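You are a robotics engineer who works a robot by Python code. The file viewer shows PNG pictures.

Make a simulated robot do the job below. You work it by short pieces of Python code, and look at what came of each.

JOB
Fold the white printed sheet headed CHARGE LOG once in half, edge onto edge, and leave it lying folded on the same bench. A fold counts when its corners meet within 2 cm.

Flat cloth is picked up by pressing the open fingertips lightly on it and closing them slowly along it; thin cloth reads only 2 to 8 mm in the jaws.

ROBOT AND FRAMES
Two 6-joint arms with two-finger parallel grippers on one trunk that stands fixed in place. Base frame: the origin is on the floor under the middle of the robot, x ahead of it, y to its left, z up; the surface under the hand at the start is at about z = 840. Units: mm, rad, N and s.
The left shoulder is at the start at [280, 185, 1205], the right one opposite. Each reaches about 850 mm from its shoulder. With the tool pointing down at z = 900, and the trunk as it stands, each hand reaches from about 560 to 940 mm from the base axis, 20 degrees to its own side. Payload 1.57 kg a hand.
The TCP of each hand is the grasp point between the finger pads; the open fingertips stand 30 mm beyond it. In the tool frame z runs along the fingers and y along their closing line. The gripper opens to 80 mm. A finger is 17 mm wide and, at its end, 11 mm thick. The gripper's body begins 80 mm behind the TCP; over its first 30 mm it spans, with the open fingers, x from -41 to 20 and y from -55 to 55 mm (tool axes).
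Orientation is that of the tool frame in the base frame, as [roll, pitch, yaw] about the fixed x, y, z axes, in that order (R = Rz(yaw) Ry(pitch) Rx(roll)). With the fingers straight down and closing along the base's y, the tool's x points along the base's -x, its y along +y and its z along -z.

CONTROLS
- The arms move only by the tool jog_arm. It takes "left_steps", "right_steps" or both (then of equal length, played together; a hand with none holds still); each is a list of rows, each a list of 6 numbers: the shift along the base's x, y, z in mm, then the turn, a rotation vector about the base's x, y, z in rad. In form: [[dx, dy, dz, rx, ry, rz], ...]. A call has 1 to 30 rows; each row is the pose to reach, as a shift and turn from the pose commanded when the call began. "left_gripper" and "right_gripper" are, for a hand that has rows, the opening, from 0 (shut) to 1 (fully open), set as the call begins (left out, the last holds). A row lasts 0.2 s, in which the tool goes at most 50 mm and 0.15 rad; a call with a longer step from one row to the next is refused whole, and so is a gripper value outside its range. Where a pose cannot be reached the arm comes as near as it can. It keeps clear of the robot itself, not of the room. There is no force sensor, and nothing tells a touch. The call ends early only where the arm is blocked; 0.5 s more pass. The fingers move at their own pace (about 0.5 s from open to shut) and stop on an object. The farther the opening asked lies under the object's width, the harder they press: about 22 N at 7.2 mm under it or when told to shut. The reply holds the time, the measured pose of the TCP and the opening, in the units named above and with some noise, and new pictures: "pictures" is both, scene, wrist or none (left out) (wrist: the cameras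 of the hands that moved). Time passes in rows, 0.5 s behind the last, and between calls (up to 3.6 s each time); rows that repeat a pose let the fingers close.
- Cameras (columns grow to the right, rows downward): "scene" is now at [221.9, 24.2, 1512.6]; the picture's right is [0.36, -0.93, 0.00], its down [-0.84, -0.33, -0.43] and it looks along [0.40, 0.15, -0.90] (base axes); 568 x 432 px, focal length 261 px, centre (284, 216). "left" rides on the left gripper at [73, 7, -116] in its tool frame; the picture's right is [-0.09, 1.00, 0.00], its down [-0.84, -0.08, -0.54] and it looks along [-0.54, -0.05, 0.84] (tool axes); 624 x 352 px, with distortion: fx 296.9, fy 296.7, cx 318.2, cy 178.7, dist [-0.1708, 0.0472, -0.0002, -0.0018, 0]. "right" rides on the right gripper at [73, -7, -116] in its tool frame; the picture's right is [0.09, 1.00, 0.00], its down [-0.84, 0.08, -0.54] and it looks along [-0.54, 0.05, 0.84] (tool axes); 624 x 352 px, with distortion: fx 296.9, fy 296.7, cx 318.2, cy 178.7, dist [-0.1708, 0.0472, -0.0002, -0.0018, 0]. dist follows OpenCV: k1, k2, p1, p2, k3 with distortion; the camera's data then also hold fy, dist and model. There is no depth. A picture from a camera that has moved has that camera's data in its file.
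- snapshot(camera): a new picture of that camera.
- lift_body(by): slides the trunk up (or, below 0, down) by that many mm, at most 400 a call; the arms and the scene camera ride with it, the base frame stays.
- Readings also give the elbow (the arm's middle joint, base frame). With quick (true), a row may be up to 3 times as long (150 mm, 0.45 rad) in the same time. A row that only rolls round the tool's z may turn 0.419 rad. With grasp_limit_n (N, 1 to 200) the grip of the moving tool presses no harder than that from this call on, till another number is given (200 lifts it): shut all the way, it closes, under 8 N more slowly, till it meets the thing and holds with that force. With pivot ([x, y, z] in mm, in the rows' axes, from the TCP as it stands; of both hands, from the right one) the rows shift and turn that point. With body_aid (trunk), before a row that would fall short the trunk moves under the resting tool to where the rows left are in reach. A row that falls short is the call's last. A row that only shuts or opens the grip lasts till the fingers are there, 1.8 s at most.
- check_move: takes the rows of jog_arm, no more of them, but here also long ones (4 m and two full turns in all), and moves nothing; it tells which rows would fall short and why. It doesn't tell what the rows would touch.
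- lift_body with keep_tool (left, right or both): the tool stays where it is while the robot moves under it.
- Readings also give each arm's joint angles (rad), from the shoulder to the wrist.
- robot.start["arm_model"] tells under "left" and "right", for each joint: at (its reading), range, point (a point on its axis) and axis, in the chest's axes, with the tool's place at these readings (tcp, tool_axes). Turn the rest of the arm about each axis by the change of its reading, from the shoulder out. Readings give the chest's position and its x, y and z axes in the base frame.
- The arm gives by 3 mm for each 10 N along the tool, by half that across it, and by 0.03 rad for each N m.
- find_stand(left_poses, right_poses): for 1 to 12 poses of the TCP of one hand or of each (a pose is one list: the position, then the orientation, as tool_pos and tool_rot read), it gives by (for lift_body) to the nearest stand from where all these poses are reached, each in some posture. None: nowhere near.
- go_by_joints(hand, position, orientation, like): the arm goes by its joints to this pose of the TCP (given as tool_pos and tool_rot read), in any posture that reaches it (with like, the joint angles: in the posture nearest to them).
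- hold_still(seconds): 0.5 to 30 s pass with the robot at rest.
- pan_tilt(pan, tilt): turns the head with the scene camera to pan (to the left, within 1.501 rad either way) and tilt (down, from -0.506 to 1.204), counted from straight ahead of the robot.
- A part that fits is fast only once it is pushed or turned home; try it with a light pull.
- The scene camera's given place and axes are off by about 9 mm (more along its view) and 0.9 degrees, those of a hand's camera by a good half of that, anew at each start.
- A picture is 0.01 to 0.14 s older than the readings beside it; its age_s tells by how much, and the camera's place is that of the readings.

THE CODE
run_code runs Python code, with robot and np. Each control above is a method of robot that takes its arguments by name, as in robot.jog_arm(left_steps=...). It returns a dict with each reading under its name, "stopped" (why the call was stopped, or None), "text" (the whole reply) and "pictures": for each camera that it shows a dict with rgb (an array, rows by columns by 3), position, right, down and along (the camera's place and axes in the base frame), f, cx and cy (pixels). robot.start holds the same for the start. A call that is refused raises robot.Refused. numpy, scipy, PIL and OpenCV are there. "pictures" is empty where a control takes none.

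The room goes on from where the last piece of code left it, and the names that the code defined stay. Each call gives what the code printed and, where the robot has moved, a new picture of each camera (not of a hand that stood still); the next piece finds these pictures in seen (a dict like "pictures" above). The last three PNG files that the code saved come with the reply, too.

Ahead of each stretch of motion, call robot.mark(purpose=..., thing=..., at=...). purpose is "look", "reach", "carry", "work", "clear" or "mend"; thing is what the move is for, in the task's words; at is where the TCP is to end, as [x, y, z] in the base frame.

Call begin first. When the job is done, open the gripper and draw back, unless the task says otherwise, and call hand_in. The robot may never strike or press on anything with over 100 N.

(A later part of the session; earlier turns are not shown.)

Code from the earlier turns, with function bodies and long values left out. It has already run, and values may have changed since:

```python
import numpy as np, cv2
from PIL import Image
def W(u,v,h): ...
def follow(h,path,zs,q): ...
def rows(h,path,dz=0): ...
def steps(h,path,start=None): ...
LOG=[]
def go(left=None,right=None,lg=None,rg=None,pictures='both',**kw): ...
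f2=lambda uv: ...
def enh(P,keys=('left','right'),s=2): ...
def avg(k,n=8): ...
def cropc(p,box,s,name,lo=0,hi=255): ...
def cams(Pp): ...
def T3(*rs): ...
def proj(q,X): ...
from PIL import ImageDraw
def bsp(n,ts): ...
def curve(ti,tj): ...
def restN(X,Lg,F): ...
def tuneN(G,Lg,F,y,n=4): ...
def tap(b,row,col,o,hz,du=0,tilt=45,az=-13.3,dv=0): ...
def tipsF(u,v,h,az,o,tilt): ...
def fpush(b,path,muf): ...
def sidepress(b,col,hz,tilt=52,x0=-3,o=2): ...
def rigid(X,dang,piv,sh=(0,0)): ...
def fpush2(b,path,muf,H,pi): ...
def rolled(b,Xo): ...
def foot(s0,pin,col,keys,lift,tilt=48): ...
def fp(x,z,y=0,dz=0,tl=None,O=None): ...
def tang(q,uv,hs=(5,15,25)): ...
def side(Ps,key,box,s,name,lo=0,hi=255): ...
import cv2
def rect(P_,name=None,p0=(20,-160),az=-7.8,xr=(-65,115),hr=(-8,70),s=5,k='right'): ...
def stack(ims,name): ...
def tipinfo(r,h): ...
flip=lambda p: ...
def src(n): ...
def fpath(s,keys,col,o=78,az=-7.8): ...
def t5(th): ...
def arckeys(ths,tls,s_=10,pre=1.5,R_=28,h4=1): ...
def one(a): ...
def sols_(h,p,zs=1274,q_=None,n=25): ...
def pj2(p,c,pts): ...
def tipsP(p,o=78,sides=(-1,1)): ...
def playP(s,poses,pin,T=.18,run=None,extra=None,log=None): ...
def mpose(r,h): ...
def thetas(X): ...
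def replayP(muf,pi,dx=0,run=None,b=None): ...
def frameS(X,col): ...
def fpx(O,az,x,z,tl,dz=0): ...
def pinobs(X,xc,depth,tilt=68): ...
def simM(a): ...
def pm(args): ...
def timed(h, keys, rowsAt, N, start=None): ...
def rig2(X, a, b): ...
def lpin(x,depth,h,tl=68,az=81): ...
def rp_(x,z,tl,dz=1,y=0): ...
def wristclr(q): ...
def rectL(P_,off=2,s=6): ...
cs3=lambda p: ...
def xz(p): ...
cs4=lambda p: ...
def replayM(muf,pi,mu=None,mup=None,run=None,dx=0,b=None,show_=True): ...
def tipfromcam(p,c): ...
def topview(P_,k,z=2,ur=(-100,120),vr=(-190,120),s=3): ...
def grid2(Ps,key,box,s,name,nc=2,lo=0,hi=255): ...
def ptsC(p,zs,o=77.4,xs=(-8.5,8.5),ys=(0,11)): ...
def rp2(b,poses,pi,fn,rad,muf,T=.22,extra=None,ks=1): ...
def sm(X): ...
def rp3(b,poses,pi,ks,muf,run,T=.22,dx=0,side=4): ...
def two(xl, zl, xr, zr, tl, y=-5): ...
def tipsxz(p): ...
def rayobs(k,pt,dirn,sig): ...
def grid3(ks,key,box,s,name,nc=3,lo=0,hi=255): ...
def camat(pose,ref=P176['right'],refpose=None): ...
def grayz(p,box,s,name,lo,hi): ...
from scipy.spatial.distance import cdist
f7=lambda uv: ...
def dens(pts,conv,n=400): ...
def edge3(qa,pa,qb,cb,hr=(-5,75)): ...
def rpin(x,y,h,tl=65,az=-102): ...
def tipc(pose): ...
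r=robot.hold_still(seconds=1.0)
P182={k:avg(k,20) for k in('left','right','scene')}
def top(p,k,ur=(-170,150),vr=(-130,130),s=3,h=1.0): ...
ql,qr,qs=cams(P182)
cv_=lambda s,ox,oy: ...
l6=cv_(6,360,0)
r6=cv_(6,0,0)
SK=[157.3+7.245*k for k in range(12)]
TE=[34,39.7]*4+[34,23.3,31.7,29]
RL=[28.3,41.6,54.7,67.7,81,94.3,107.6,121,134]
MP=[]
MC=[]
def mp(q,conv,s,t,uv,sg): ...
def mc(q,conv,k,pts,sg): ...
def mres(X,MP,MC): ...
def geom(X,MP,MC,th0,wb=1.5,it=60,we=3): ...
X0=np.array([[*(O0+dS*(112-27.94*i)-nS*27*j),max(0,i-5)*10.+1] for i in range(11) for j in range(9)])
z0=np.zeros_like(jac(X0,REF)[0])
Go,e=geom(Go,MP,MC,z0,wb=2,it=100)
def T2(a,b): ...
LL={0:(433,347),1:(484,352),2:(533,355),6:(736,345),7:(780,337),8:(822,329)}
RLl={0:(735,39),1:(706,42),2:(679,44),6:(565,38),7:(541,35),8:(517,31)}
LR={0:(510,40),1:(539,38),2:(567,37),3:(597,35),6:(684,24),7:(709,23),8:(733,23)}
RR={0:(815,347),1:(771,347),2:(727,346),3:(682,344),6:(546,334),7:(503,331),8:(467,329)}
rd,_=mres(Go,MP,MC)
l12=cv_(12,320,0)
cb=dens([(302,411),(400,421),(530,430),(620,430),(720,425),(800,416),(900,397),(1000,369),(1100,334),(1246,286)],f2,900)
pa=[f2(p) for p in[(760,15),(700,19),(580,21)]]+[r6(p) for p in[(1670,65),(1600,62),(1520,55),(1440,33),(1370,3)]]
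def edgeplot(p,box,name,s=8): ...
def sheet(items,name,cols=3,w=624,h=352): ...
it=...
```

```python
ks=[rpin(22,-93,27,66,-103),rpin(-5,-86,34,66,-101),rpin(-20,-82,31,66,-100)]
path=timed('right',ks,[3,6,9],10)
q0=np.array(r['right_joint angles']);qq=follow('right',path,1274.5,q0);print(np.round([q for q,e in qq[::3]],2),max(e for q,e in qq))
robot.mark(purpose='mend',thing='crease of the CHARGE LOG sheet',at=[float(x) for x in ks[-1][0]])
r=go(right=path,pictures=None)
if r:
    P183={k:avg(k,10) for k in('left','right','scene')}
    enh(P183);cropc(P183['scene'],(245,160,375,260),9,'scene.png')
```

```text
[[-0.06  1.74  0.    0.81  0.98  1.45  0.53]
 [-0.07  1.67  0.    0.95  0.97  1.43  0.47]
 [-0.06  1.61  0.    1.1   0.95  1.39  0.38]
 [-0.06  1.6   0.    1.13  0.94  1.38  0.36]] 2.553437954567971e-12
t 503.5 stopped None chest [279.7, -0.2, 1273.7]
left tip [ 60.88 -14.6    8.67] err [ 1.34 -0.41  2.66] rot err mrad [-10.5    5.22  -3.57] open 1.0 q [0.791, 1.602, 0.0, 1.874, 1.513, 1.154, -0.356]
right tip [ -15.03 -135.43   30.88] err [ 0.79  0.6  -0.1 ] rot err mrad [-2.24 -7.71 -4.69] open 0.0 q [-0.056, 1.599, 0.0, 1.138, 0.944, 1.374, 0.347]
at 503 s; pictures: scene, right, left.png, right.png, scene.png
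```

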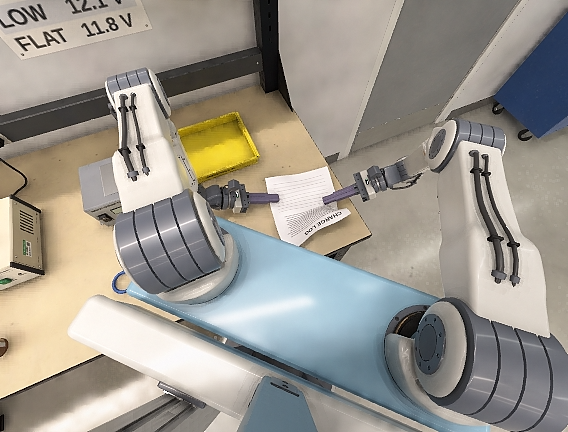

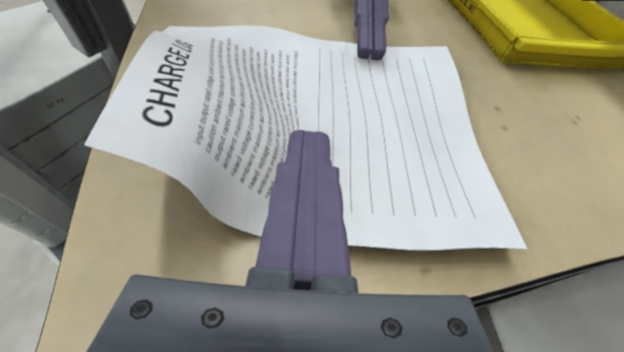

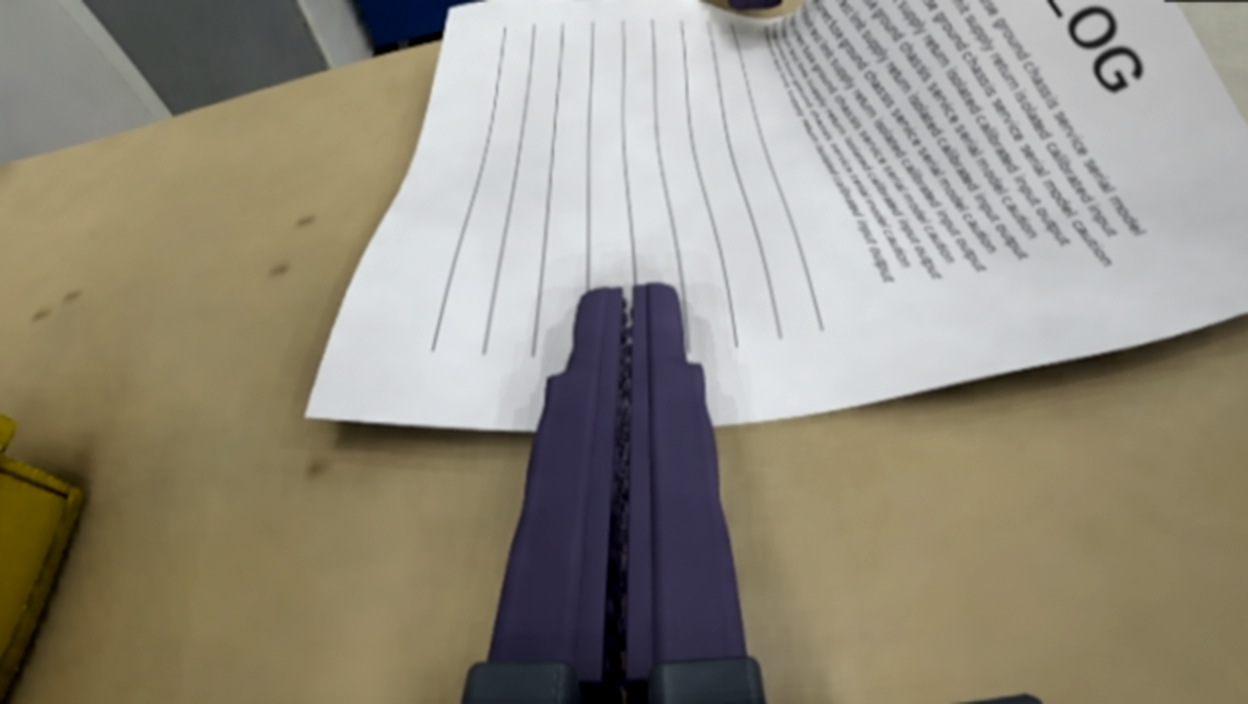

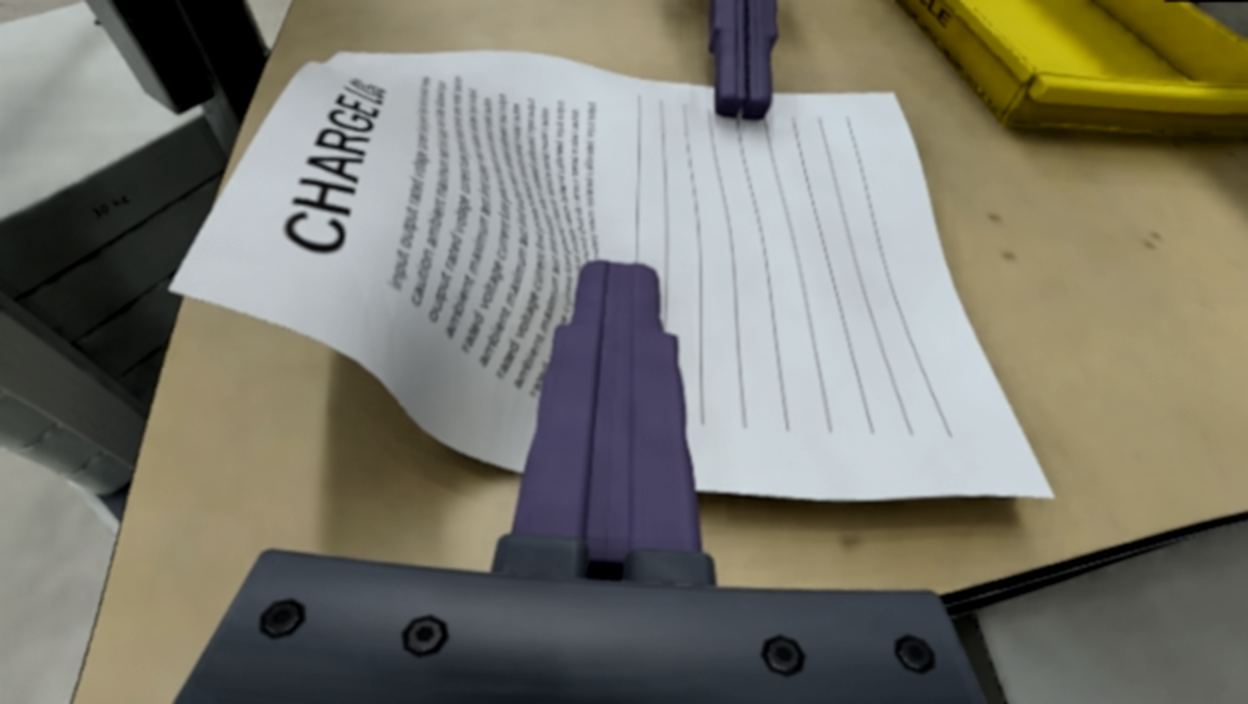

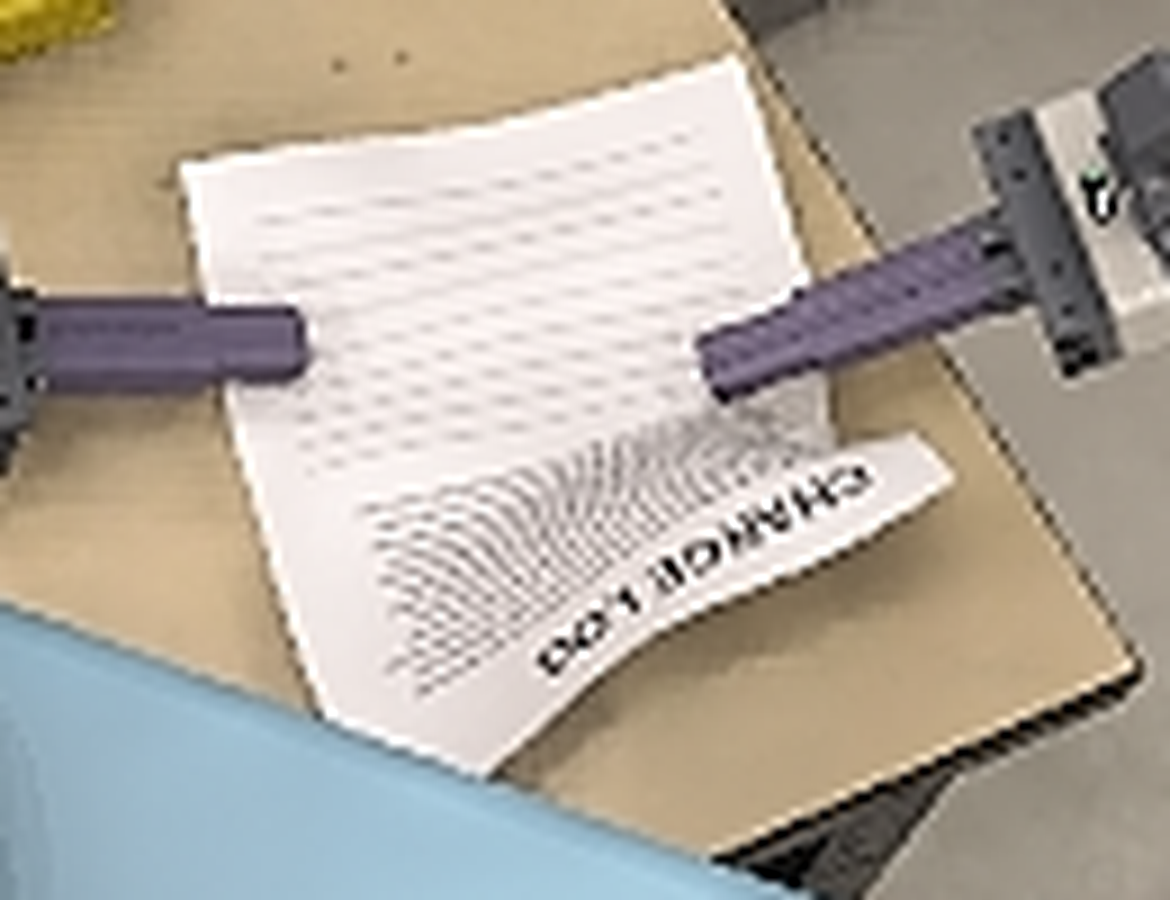

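```python
ql,qr,qs=cams(P183)
for s,a,b in[(28,(505,27),(951,436)),(42,(535,25),(912,434)),(55,(563,24),(873,434)),(68,(593,22),(831,433)),(81,(623,21),(788,431)),(94,(652,20),(745,428)),(108,(682,21),(702,425))]: print(s,T2((ql,f2(a)),(qr,f2(b))))
k=rpin(-20,-82,22,66,-100)
path=timed('right',[k],[4],5)
robot.mark(purpose='mend',thing='crease of the CHARGE LOG sheet',at=[float(x) for x in k[0]])
r=go(right=path,pictures=None)
P184={k:avg(k,10) for k in('left','right','scene')}
def diff(Pa,Pb,k,name,s=2):
    a=Pa[k]['rgb'].mean(2);b=Pb[k]['rgb'].mean(2);im=np.stack([a,b,b],2).astype(np.uint8);Image.fromarray(im).resize((im.shape[1]*s,im.shape[0]*s),Image.LANCZOS).save(name)
diff(P183,P184,'left','dl.png');enh(P184,('right',))
```

```text
28 ([84.1, -113.1, 15.1], 0.5)
42 ([71.0, -112.8, 14.3], 0.2)
55 ([58.7, -113.0, 13.1], 0.3)
68 ([45.6, -113.1, 12.3], 0.3)
81 ([32.6, -113.0, 11.4], 0.2)
94 ([19.9, -112.5, 10.7], 0.2)
108 ([7.3, -111.8, 9.4], 0.0)
t 504.6 stopped None chest [279.7, -0.2, 1273.7]
left tip [ 60.94 -14.61   8.67] err [ 1.34 -0.41  2.66] rot err mrad [-10.61   4.49  -1.71] open 1.0 q [0.791, 1.602, 0.0, 1.874, 1.513, 1.154, -0.356]
right tip [ -15.33 -135.35   22.07] err [0.58 0.67 0.1 ] rot err mrad [-2.03 -6.51 -1.95] open 0.0 q [-0.054, 1.634, 0.0, 1.096, 0.942, 1.379, 0.354]
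at 505 s; pictures: scene, right, dl.png, right.png
```

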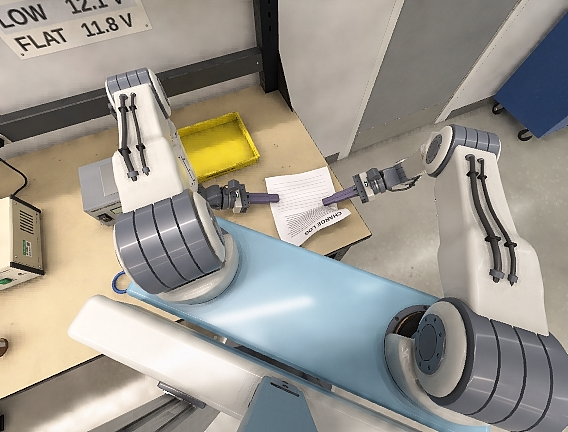

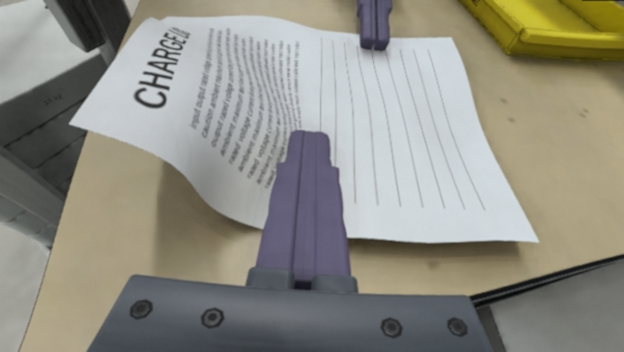

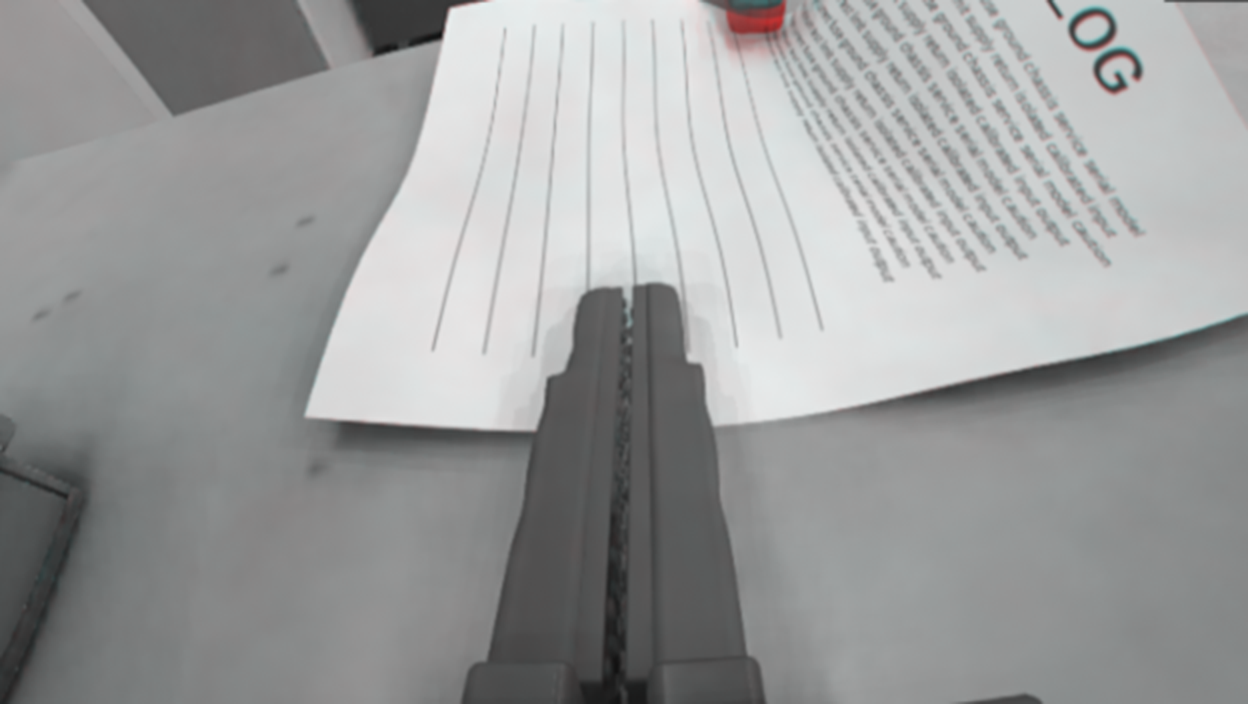

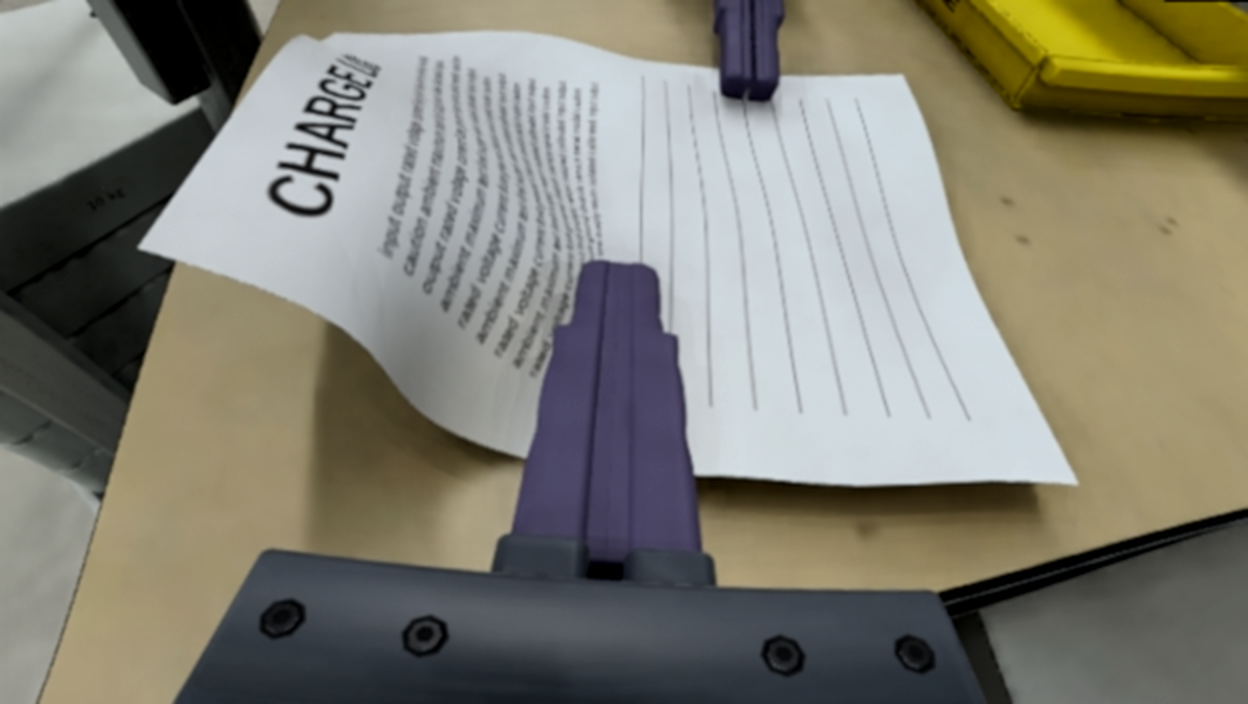

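```python
k=rpin(-20,-82,9,66,-100)
path=timed('right',[k],[6],7)
robot.mark(purpose='mend',thing='crease of the CHARGE LOG sheet',at=[float(x) for x in k[0]])
r=go(right=path,pictures=None)
P185={k:avg(k,10) for k in('left','right','scene')}
diff(P184,P185,'left','dl.png');enh(P185,('right',));cropc(P185['scene'],(245,160,375,260),9,'scene.png')
```

```text
t 506.1 stopped None chest [279.6, -0.2, 1273.7]
left tip [ 60.87 -14.68   8.67] err [ 1.27 -0.48  2.66] rot err mrad [-10.61   4.49  -1.71] open 1.0 q [0.789, 1.602, 0.0, 1.874, 1.513, 1.154, -0.356]
right tip [ -16.33 -136.54    9.89] err [-0.45 -0.57  0.8 ] rot err mrad [ 1.66 -8.74 -1.62] open 0.0 q [-0.054, 1.674, 0.0, 1.047, 0.941, 1.384, 0.36]
at 507 s; pictures: scene, right, dl.png, right.png, scene.png
```

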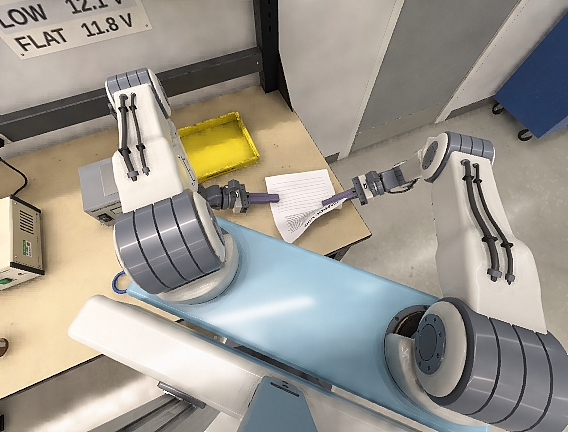

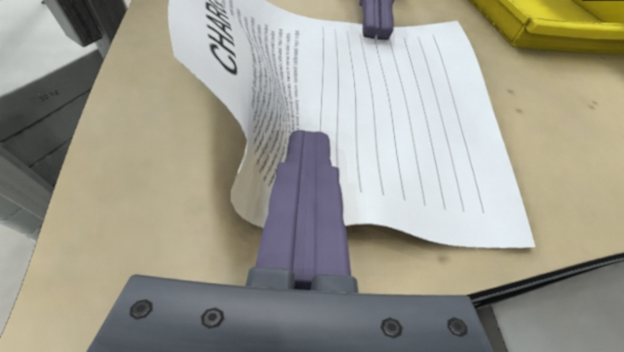

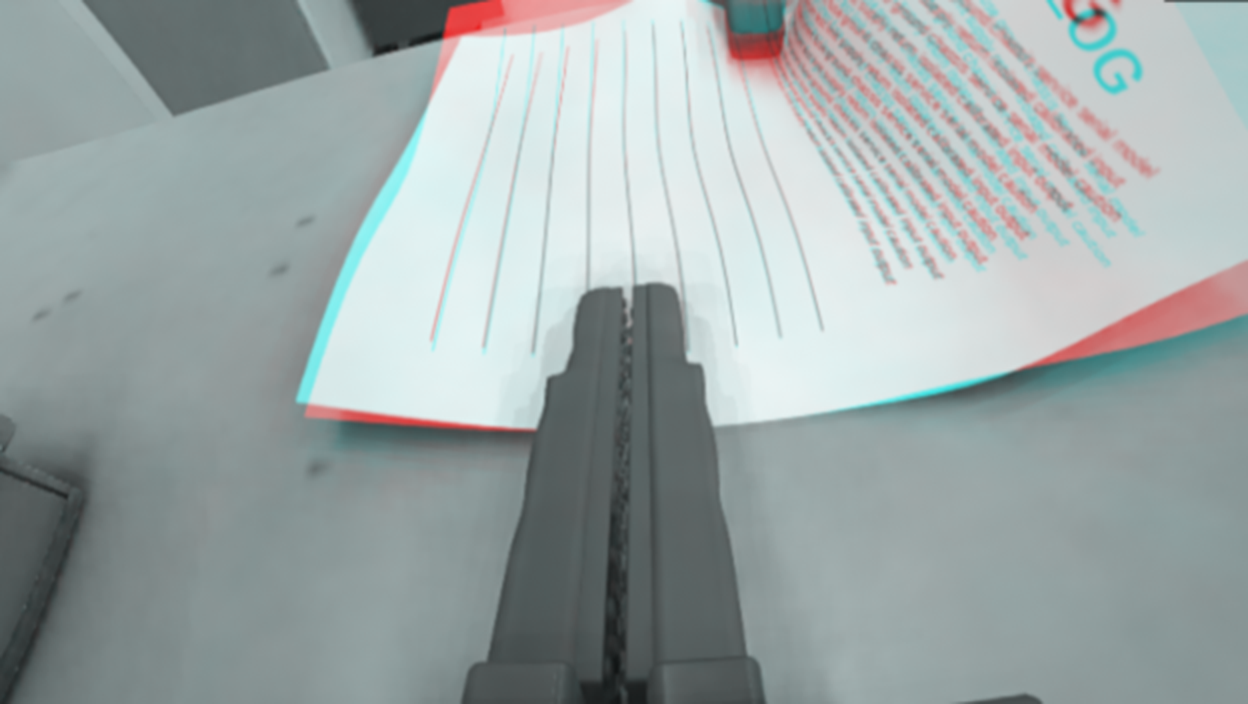

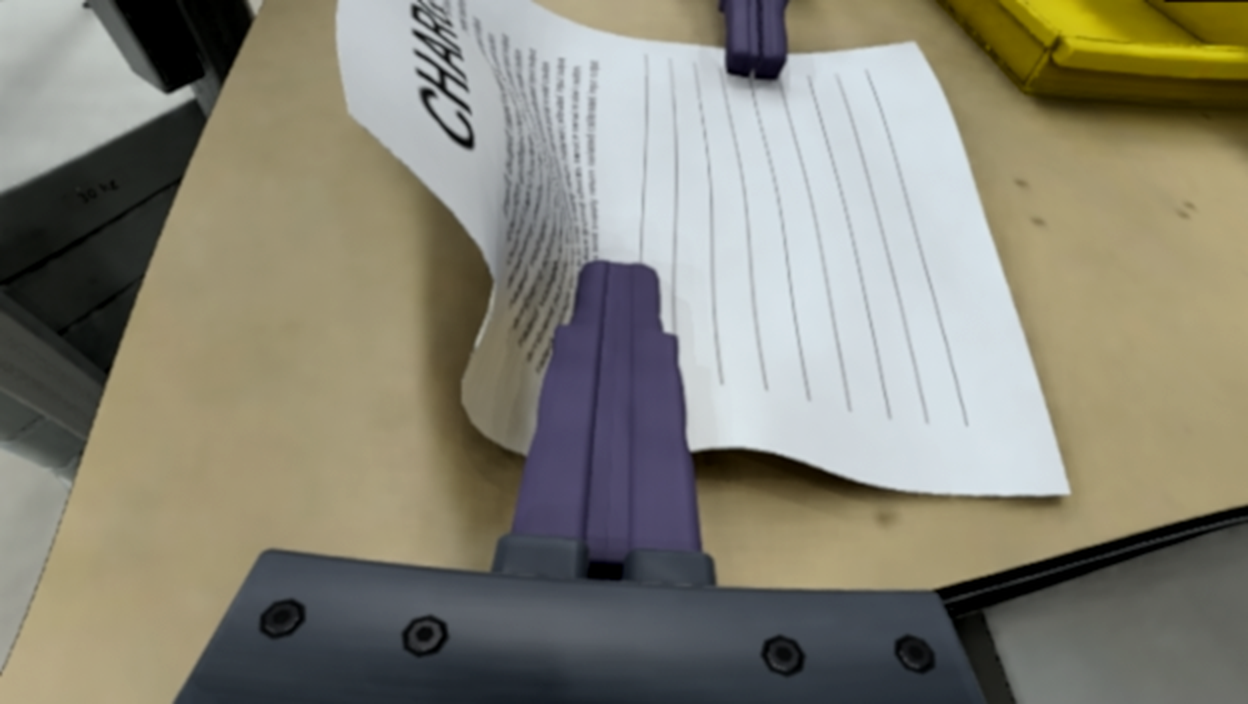

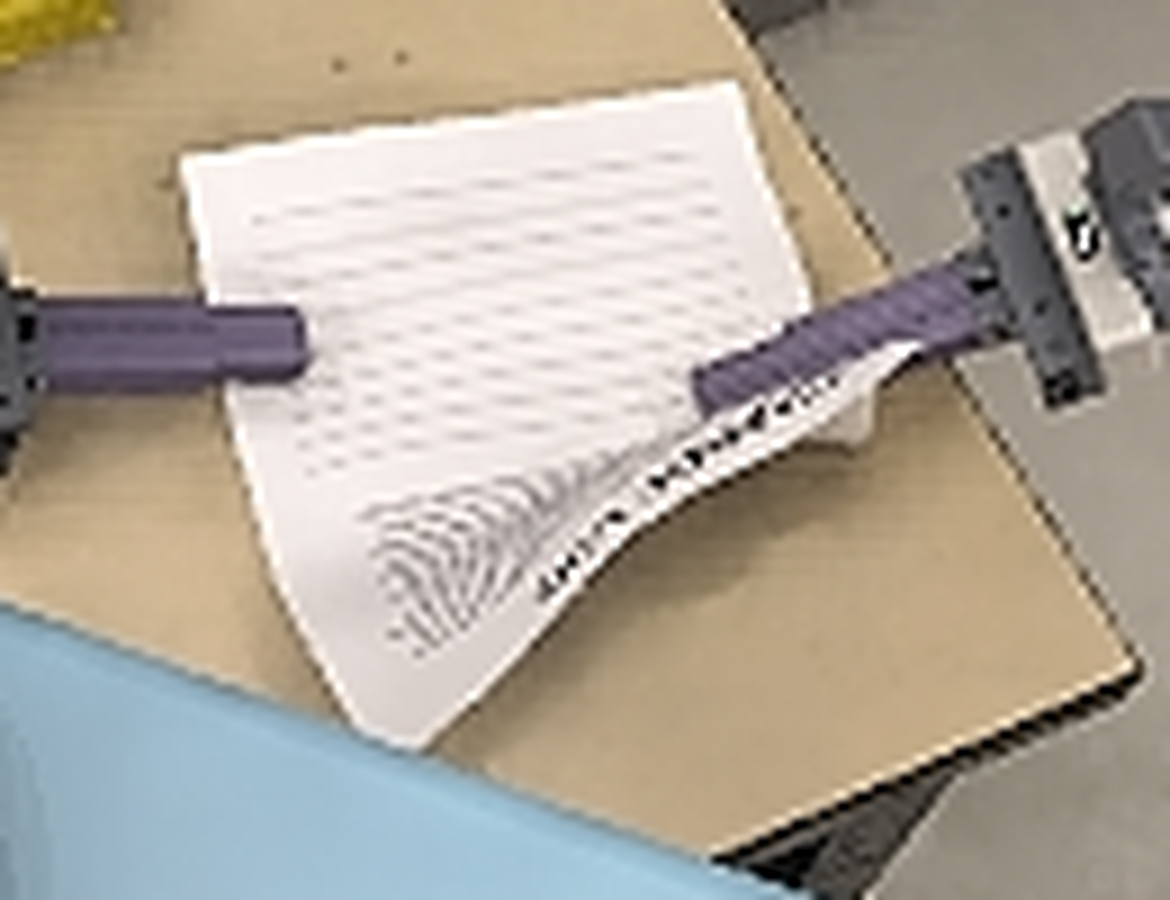

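```python
ql,qr,qs=cams(P183);s9=cv_(9,245,160)
MP=[];MC=[]
for k,uv in zip(range(11,2,-1),[(393,288),(414,305),(433,321),(450,337),(466,352),(483,366),(501,378),(517,388),(532,396)]): mp(qr,f2,SK[k],194.3,uv,.7)
for k,uv in zip(range(11,-1,-1),[(427,77),(442,82),(459,76),(473,89),(488,98),(503,94),(517,103),(532,98),(546,108),(561,100),(578,109),(592,102)]): mp(qr,f2,SK[k],TE[k],uv,1.2)
for k,uv in enumerate([(889,281),(906,266),(937,278),(947,261),(982,271),(990,252),(1023,258),(1033,238),(1064,244),(1106,264),(1111,236),(1140,233)]): mp(ql,f2,SK[k],TE[k],uv,.7)
for i,a,b in[(0,(505,27),(951,436)),(1,(535,25),(912,434)),(2,(563,24),(873,434)),(3,(593,22),(831,433)),(4,(623,21),(788,431)),(5,(652,20),(745,428)),(6,(682,21),(702,425))]: mp(ql,f2,RL[i],194.5,a,1);mp(qr,f2,RL[i],194.5,b,.6)
for i,a,b in[(0,(434,351),(848,117)),(1,(485,354),(820,118)),(2,(534,356),(794,118)),(6,(736,346),(685,104)),(7,(780,337),(662,101)),(8,(822,330),(640,96))]: mp(ql,f2,RL[i],21.5,a,.6);mp(qr,f2,RL[i],21.5,b,1)
mp(ql,f2,258.5,71,(1131,84),1);mp(qr,f2,279.4,216,(169,291),.7);mp(qr,f2,279.4,0,(337,52),1.2);mp(qr,f2,0,0,(895,93),1);mp(qr,f2,0,216,(1054,497),.6);mp(ql,f2,0,0,(305,417),.6);mp(ql,f2,0,216,(450,8),1);mp(qs,s9,279.4,216,(955,483),1.5)
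mp(qr,f2,258.5,193.5,(315,252),1);mp(qs,s9,258.5,193.5,(872,478),2);mp(qs,s9,258.5,71,(540,668),2)
mc(qr,f2,'n',[(200,228),(250,140),(290,80)],1);mc(qr,f2,'l',[(400,53),(500,51),(560,58),(620,76),(700,89),(800,94)],1.2);mc(qr,f2,'r',[(230,310),(300,333),(360,363),(400,403),(440,441),(520,472),(700,491),(850,500)],.7)
mc(ql,f2,'l',[(500,430),(800,416),(900,401),(1000,376),(1100,354),(1180,336),(1246,313)],.7);mc(ql,f2,'n',[(1182,2),(1215,57),(1246,108)],1);mc(ql,f2,'f',[(335,320),(365,248),(400,185),(430,90)],.7)
mc(qs,s9,'n',[(850,545),(750,595),(660,635),(570,700),(485,775)],1.5);mc(qs,s9,'l',[(322,712),(280,580)],1.5)
Gq,e=geom(X0,MP,[],z0,wb=8,we=.15);Gq,e=geom(Gq,MP,MC,z0,wb=3,we=.25,it=100);print(e)
print(np.round(Gq.reshape(11,9,3)[:,:,2]).astype(int))
G=Gq.reshape(11,9,3);print(np.round(np.linalg.norm(np.diff(G,axis=0),axis=2)).astype(int))
for j in(0,2.6,4,5.9,8): print(j,[xz(p).round().astype(int).tolist() for p in curve(np.arange(4,10.1,.5),j)@Gq])
print(W(0,0,0),W(1,0,0)-W(0,0,0),r['chest position'])
```

```text
0.39039366727202923
[[13 14 11  5  1  2  7 14 19]
 [ 7  8  5  2  0  2  8 14 19]
 [ 1  2  1  0  0  2  7 12 16]
 [ 0  1  1  0  0  2  6 11 14]
 [-1  2  2  1  0  2  5  9 11]
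 [ 0  6  5  1  0  0  1  3  2]
 [ 7  7  4  1  1  2  4  5  8]
 [10  8  6  8 13 18 23 27 29]
 [10 12 16 23 32 39 45 50 54]
 [11 18 27 39 49 57 63 67 72]
 [15 26 38 52 62 68 72 78 83]]
[[28 29 28 27 26 27 28 28 28]
 [28 27 27 27 26 27 27 27 27]
 [29 29 27 26 26 27 27 28 27]
 [27 26 26 26 26 26 26 27 24]
 [24 23 26 26 26 26 27 26 27]
 [27 28 25 25 25 24 21 17 22]
 [27 25 24 25 26 26 25 28 28]
 [27 25 26 26 26 26 26 26 26]
 [27 27 26 26 26 26 25 23 23]
 [29 28 27 26 25 26 27 30 26]]
0 [[1, 80, 0], [-11, 80, 0], [-24, 80, 1], [-36, 79, 3], [-49, 78, 6], [-62, 77, 8], [-76, 76, 10], [-89, 75, 10], [-102, 73, 10], [-116, 70, 10], [-129, 67, 11], [-143, 64, 13], [-156, 60, 15]]
2.6 [[9, 11, 2], [-4, 11, 2], [-17, 10, 2], [-30, 10, 3], [-42, 10, 3], [-54, 9, 5], [-66, 8, 9], [-77, 7, 14], [-89, 6, 20], [-100, 4, 27], [-111, 3, 34], [-123, 2, 40], [-134, 2, 46]]
4 [[11, -26, 0], [-2, -27, 0], [-15, -27, 0], [-27, -27, 1], [-40, -27, 3], [-51, -27, 8], [-62, -27, 14], [-72, -28, 22], [-81, -28, 31], [-91, -29, 40], [-101, -29, 48], [-112, -30, 55], [-123, -30, 61]]
5.9 [[8, -78, 4], [-5, -79, 3], [-17, -79, 2], [-28, -78, 3], [-38, -76, 7], [-47, -76, 14], [-56, -76, 23], [-63, -76, 33], [-70, -76, 44], [-79, -76, 53], [-89, -77, 61], [-100, -79, 67], [-112, -81, 72]]
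8 [[6, -132, 10], [-5, -135, 7], [-16, -136, 5], [-26, -134, 6], [-35, -132, 11], [-43, -134, 19], [-51, -136, 30], [-56, -136, 41], [-62, -135, 52], [-68, -133, 62], [-76, -132, 70], [-87, -132, 77], [-98, -133, 83]]
[545.69 146.6  840.3 ] [0.73 0.68 0.  ] [279.6, -0.2, 1273.7]
at 507 s; pictures: none, as the robot has not moved
```

```python
dense=np.vstack([curve(np.linspace(0,10,80),j)@Gq for j in np.linspace(0,8,41)])
def fingpts(p):
    T,R=p;g=[[x_,s*y_,z_] for z_ in np.linspace(-80,30,45) for x_ in(-9,0,9) for s in(-1,1) for y_ in(0,(11 if z_>8 else 15+(8-z_)*.07))]
    g+=[[x_,y_,z_] for x_ in np.linspace(-41,20,7) for y_ in np.linspace(-55,55,12) for z_ in(-80,-95,-110,-128,-145)]
    g+=[[73+x_,y_,-125+z_] for x_ in(-25,0,25) for y_ in(-28,0,28) for z_ in(-25,0,25)]
    X=T+np.array(g)@R.T;o=W(0,0,0);B=np.array([W(1,0,0)-o,W(0,1,0)-o,[0,0,1]]);return (X-o)@B.T
ks=[rpin(-19,-88,18,66,-100),rpin(-20,-132,27,67,-100),rpin(-45,-158,29,68,-100),rpin(-84,-156,27,69,-100),rpin(-97,-115,24,70,-100),rpin(-97,-48,21,70,-100)]
path=timed('right',ks,[2,5,8,11,14,19],20)
print(steps('right',path))
print([round(cdist(fingpts(T),dense).min()) for T in path]);print([round(fingpts(T)[:,2].min()) for T in path])
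q0=np.array(r['right_joint angles']);qq=follow('right',path,1274.5,q0);print(np.round([q for q,e in qq[::4]],2),max(e for q,e in qq))
sw=[rpin(-88,-48,42,72,-100),rpin(-67,-48,63,74,-100),rpin(-25,-48,76,74,-101),rpin(22,-48,66,72,-104),rpin(48,-48,42,67,-107),rpin(55,-48,22,64,-108),rpin(55,-48,11,63,-108)]
p2=timed('right',sw,[3,6,10,14,18,21,24],24,start=ks[-1]);qq=follow('right',p2,1274.5,qq[-1][0]);print(np.round([q for q,e in qq[::4]],2),max(e for q,e in qq))
print(robot.check_move(right_steps=rows('right',path))['text'])
```

```text
(np.float64(18.253266021439217), 0.007110600656273496)
[2, 5, 8, 10, 9, 12, 13, 18, 21, 21, 24, 25, 25, 22, 21, 19, 16, 12, 7, 7]
[6, 10, 13, 17, 19, 20, 20, 21, 20, 20, 19, 18, 17, 16, 15, 14, 13, 13, 13, 13]
[[-0.05  1.66  0.    1.06  0.93  1.39  0.37]
 [ 0.03  1.7   0.    0.9   0.85  1.51  0.44]
 [ 0.13  1.68  0.    0.96  0.79  1.54  0.37]
 [ 0.14  1.62  0.    1.22  0.8   1.42  0.23]
 [ 0.04  1.59  0.    1.4   0.91  1.31  0.13]] 2.0970742684882743e-11
[[-0.02  1.57  0.    1.45  0.98  1.3   0.1 ]
 [-0.04  1.54  0.    1.43  0.99  1.38  0.15]
 [-0.08  1.53  0.    1.33  1.03  1.44  0.26]
 [-0.12  1.58  0.    1.14  1.08  1.45  0.39]
 [-0.15  1.62  0.    1.04  1.12  1.38  0.47]
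 [-0.17  1.65  0.    0.99  1.12  1.3   0.5 ]] 6.33869056932673e-12
every row is in reach
at 507 s; pictures: scene
```

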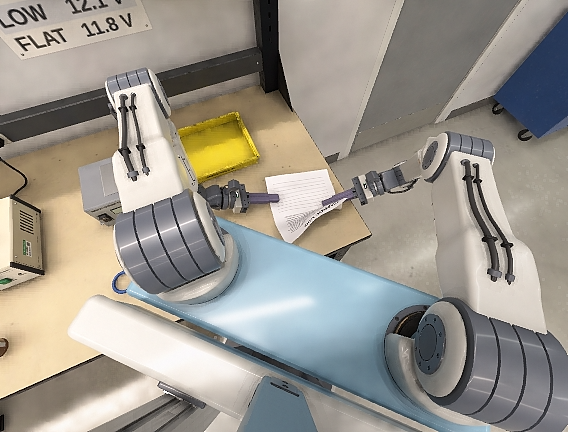

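```python
ks=[rpin(-19,-88,18,66,-100),rpin(-20,-132,27,67,-100),rpin(-45,-160,29,68,-100),rpin(-88,-156,27,69,-100)]
path=timed('right',ks,[2,5,8,12],13)
robot.mark(purpose='reach',thing='near half of the CHARGE LOG sheet',at=[float(x) for x in ks[-1][0]])
r=go(right=path,pictures=None)
P186={k:avg(k,10) for k in('left','right','scene')}
diff(P183,P186,'left','dl.png');enh(P186,('right',));cropc(P186['scene'],(245,160,375,260),9,'scene.png')
```

```text
t 509.8 stopped None chest [279.7, -0.2, 1273.7]
left tip [ 60.94 -14.61   8.67] err [ 1.34 -0.41  2.66] rot err mrad [-10.61   4.49  -1.71] open 1.0 q [0.791, 1.602, 0.0, 1.874, 1.513, 1.154, -0.356]
right tip [ -95.5  -197.27   26.51] err [ 0.07 -0.16 -0.45] rot err mrad [-2.04 -4.23 -8.55] open 0.0 q [0.168, 1.642, 0.0, 1.117, 0.768, 1.471, 0.276]
at 510 s; pictures: scene, right, dl.png, right.png, scene.png
```

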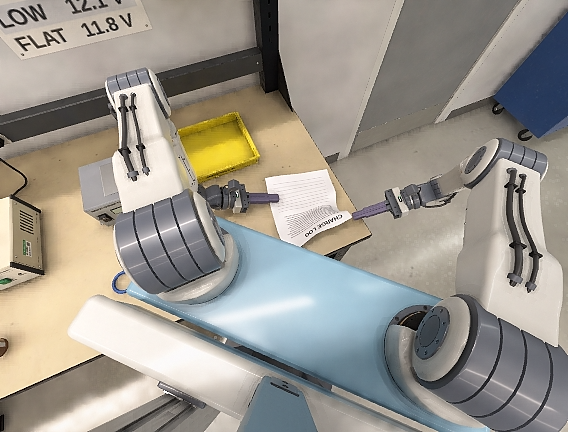

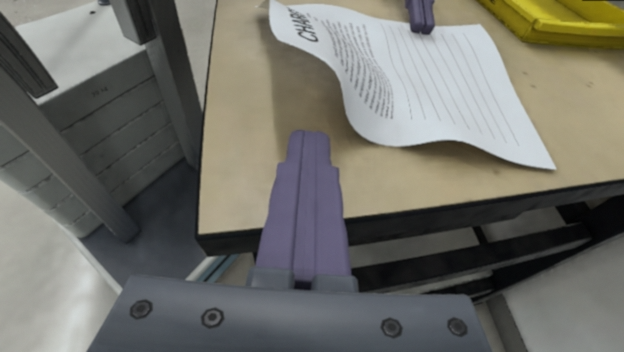

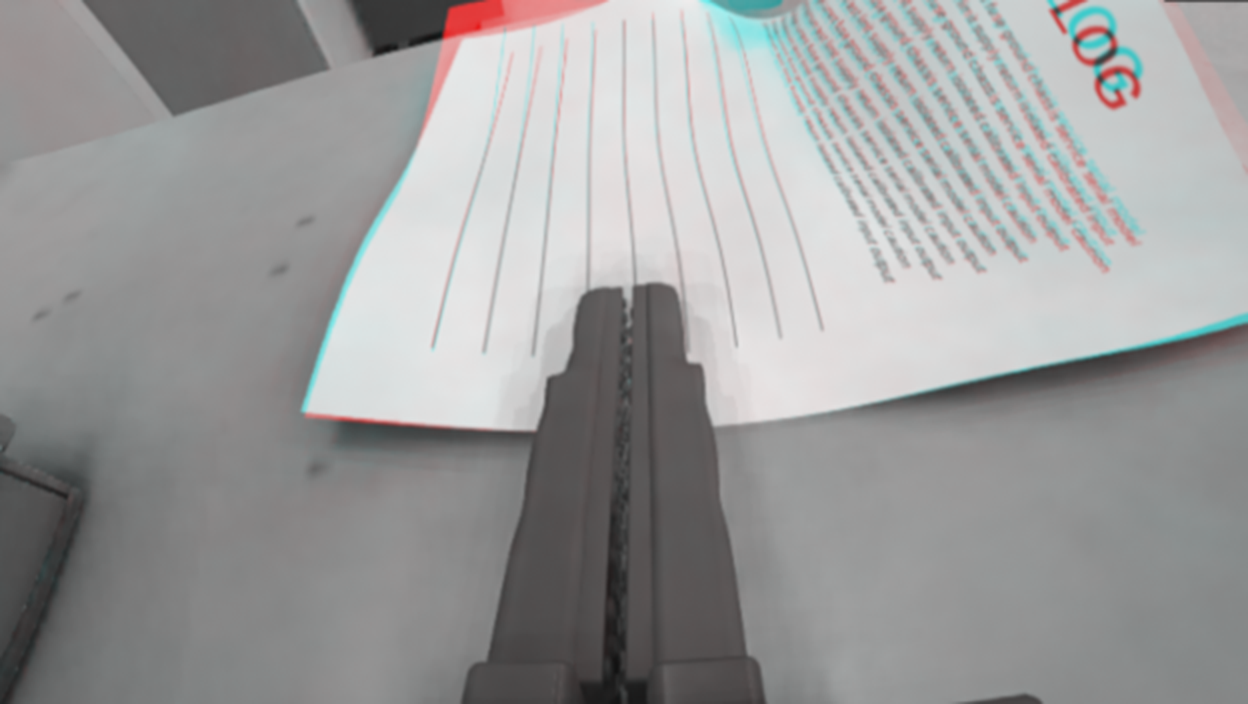

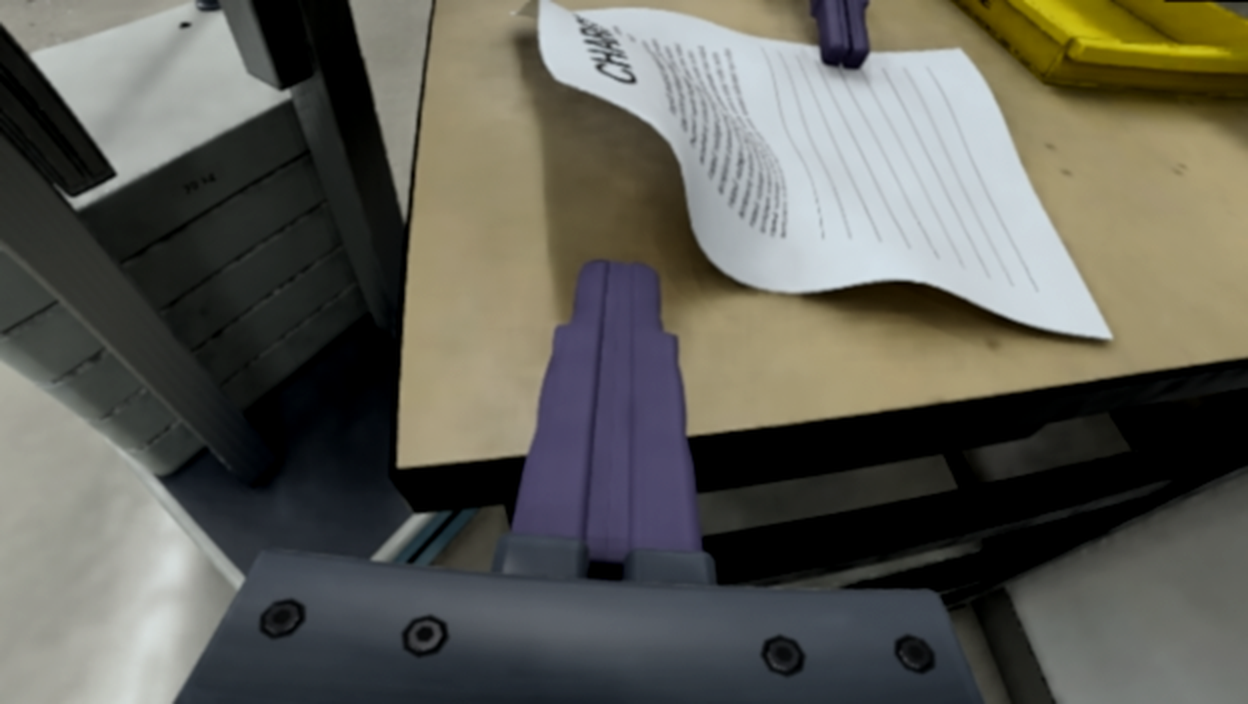

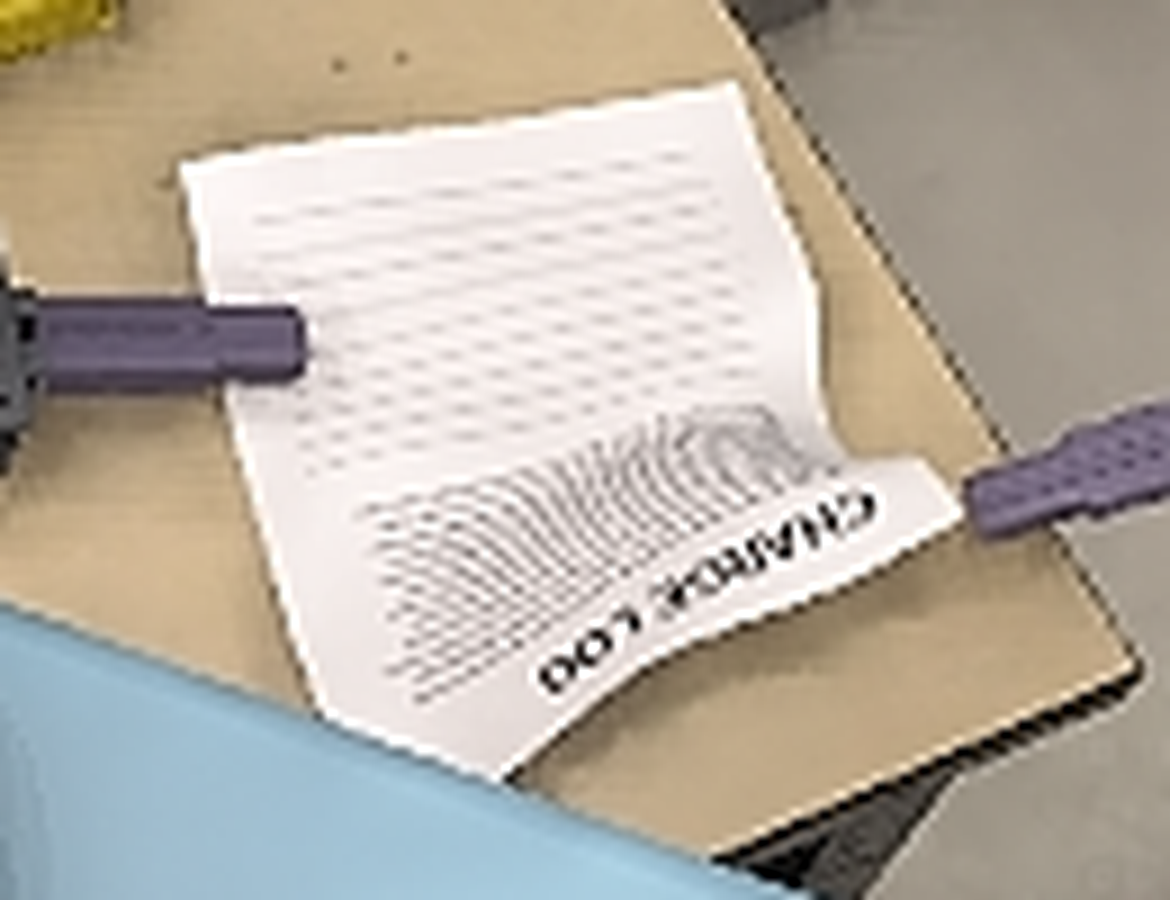

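```python
from PIL import ImageFont
import glob,os
fs=glob.glob('/usr/share/fonts/**/*.ttf',recursive=True)[:10];print(fs)
try:
    import matplotlib;print(matplotlib.__file__)
except Exception as e_: print(e_)
try:
    f=ImageFont.load_default(size=30);print(f.getname())
except Exception as e_: print(e_)
def unwrap(X,q,img,sr=(0,280),tr=(0,216),k=4):
    ss=np.arange(sr[0],sr[1],1/k);ts=np.arange(tr[0],tr[1],1/k);A=bsp(11,np.clip(ss/27.94,0,10));B=bsp(9,np.clip(ts/27,0,8))
    Y=np.einsum('ai,bj,ijk->abk',A,B,X.reshape(11,9,3));o=W(0,0,0);Bm=np.array([W(1,0,0)-o,W(0,1,0)-o,[0,0,1]])
    uv=proj(q,o+Y.reshape(-1,3)@Bm).reshape(len(ss),len(ts),2).astype(np.float32);return cv2.remap(img,uv[...,0],uv[...,1],cv2.INTER_CUBIC)[::-1,::-1]
ql,qr,qs=cams(P183)
a=unwrap(Gq,ql,P183['left']['rgb'],(70,280));b=unwrap(Gq,qr,P183['right']['rgb'],(70,280))
Image.fromarray(np.hstack([a,b])).save('un.png')
cropc(P186['right'],(290,0,500,160),7,'rz.png',100,235)
```

```text
[]
No module named 'matplotlib'
('Aileron', 'Regular')
at 510 s; pictures: un.png, rz.png
```

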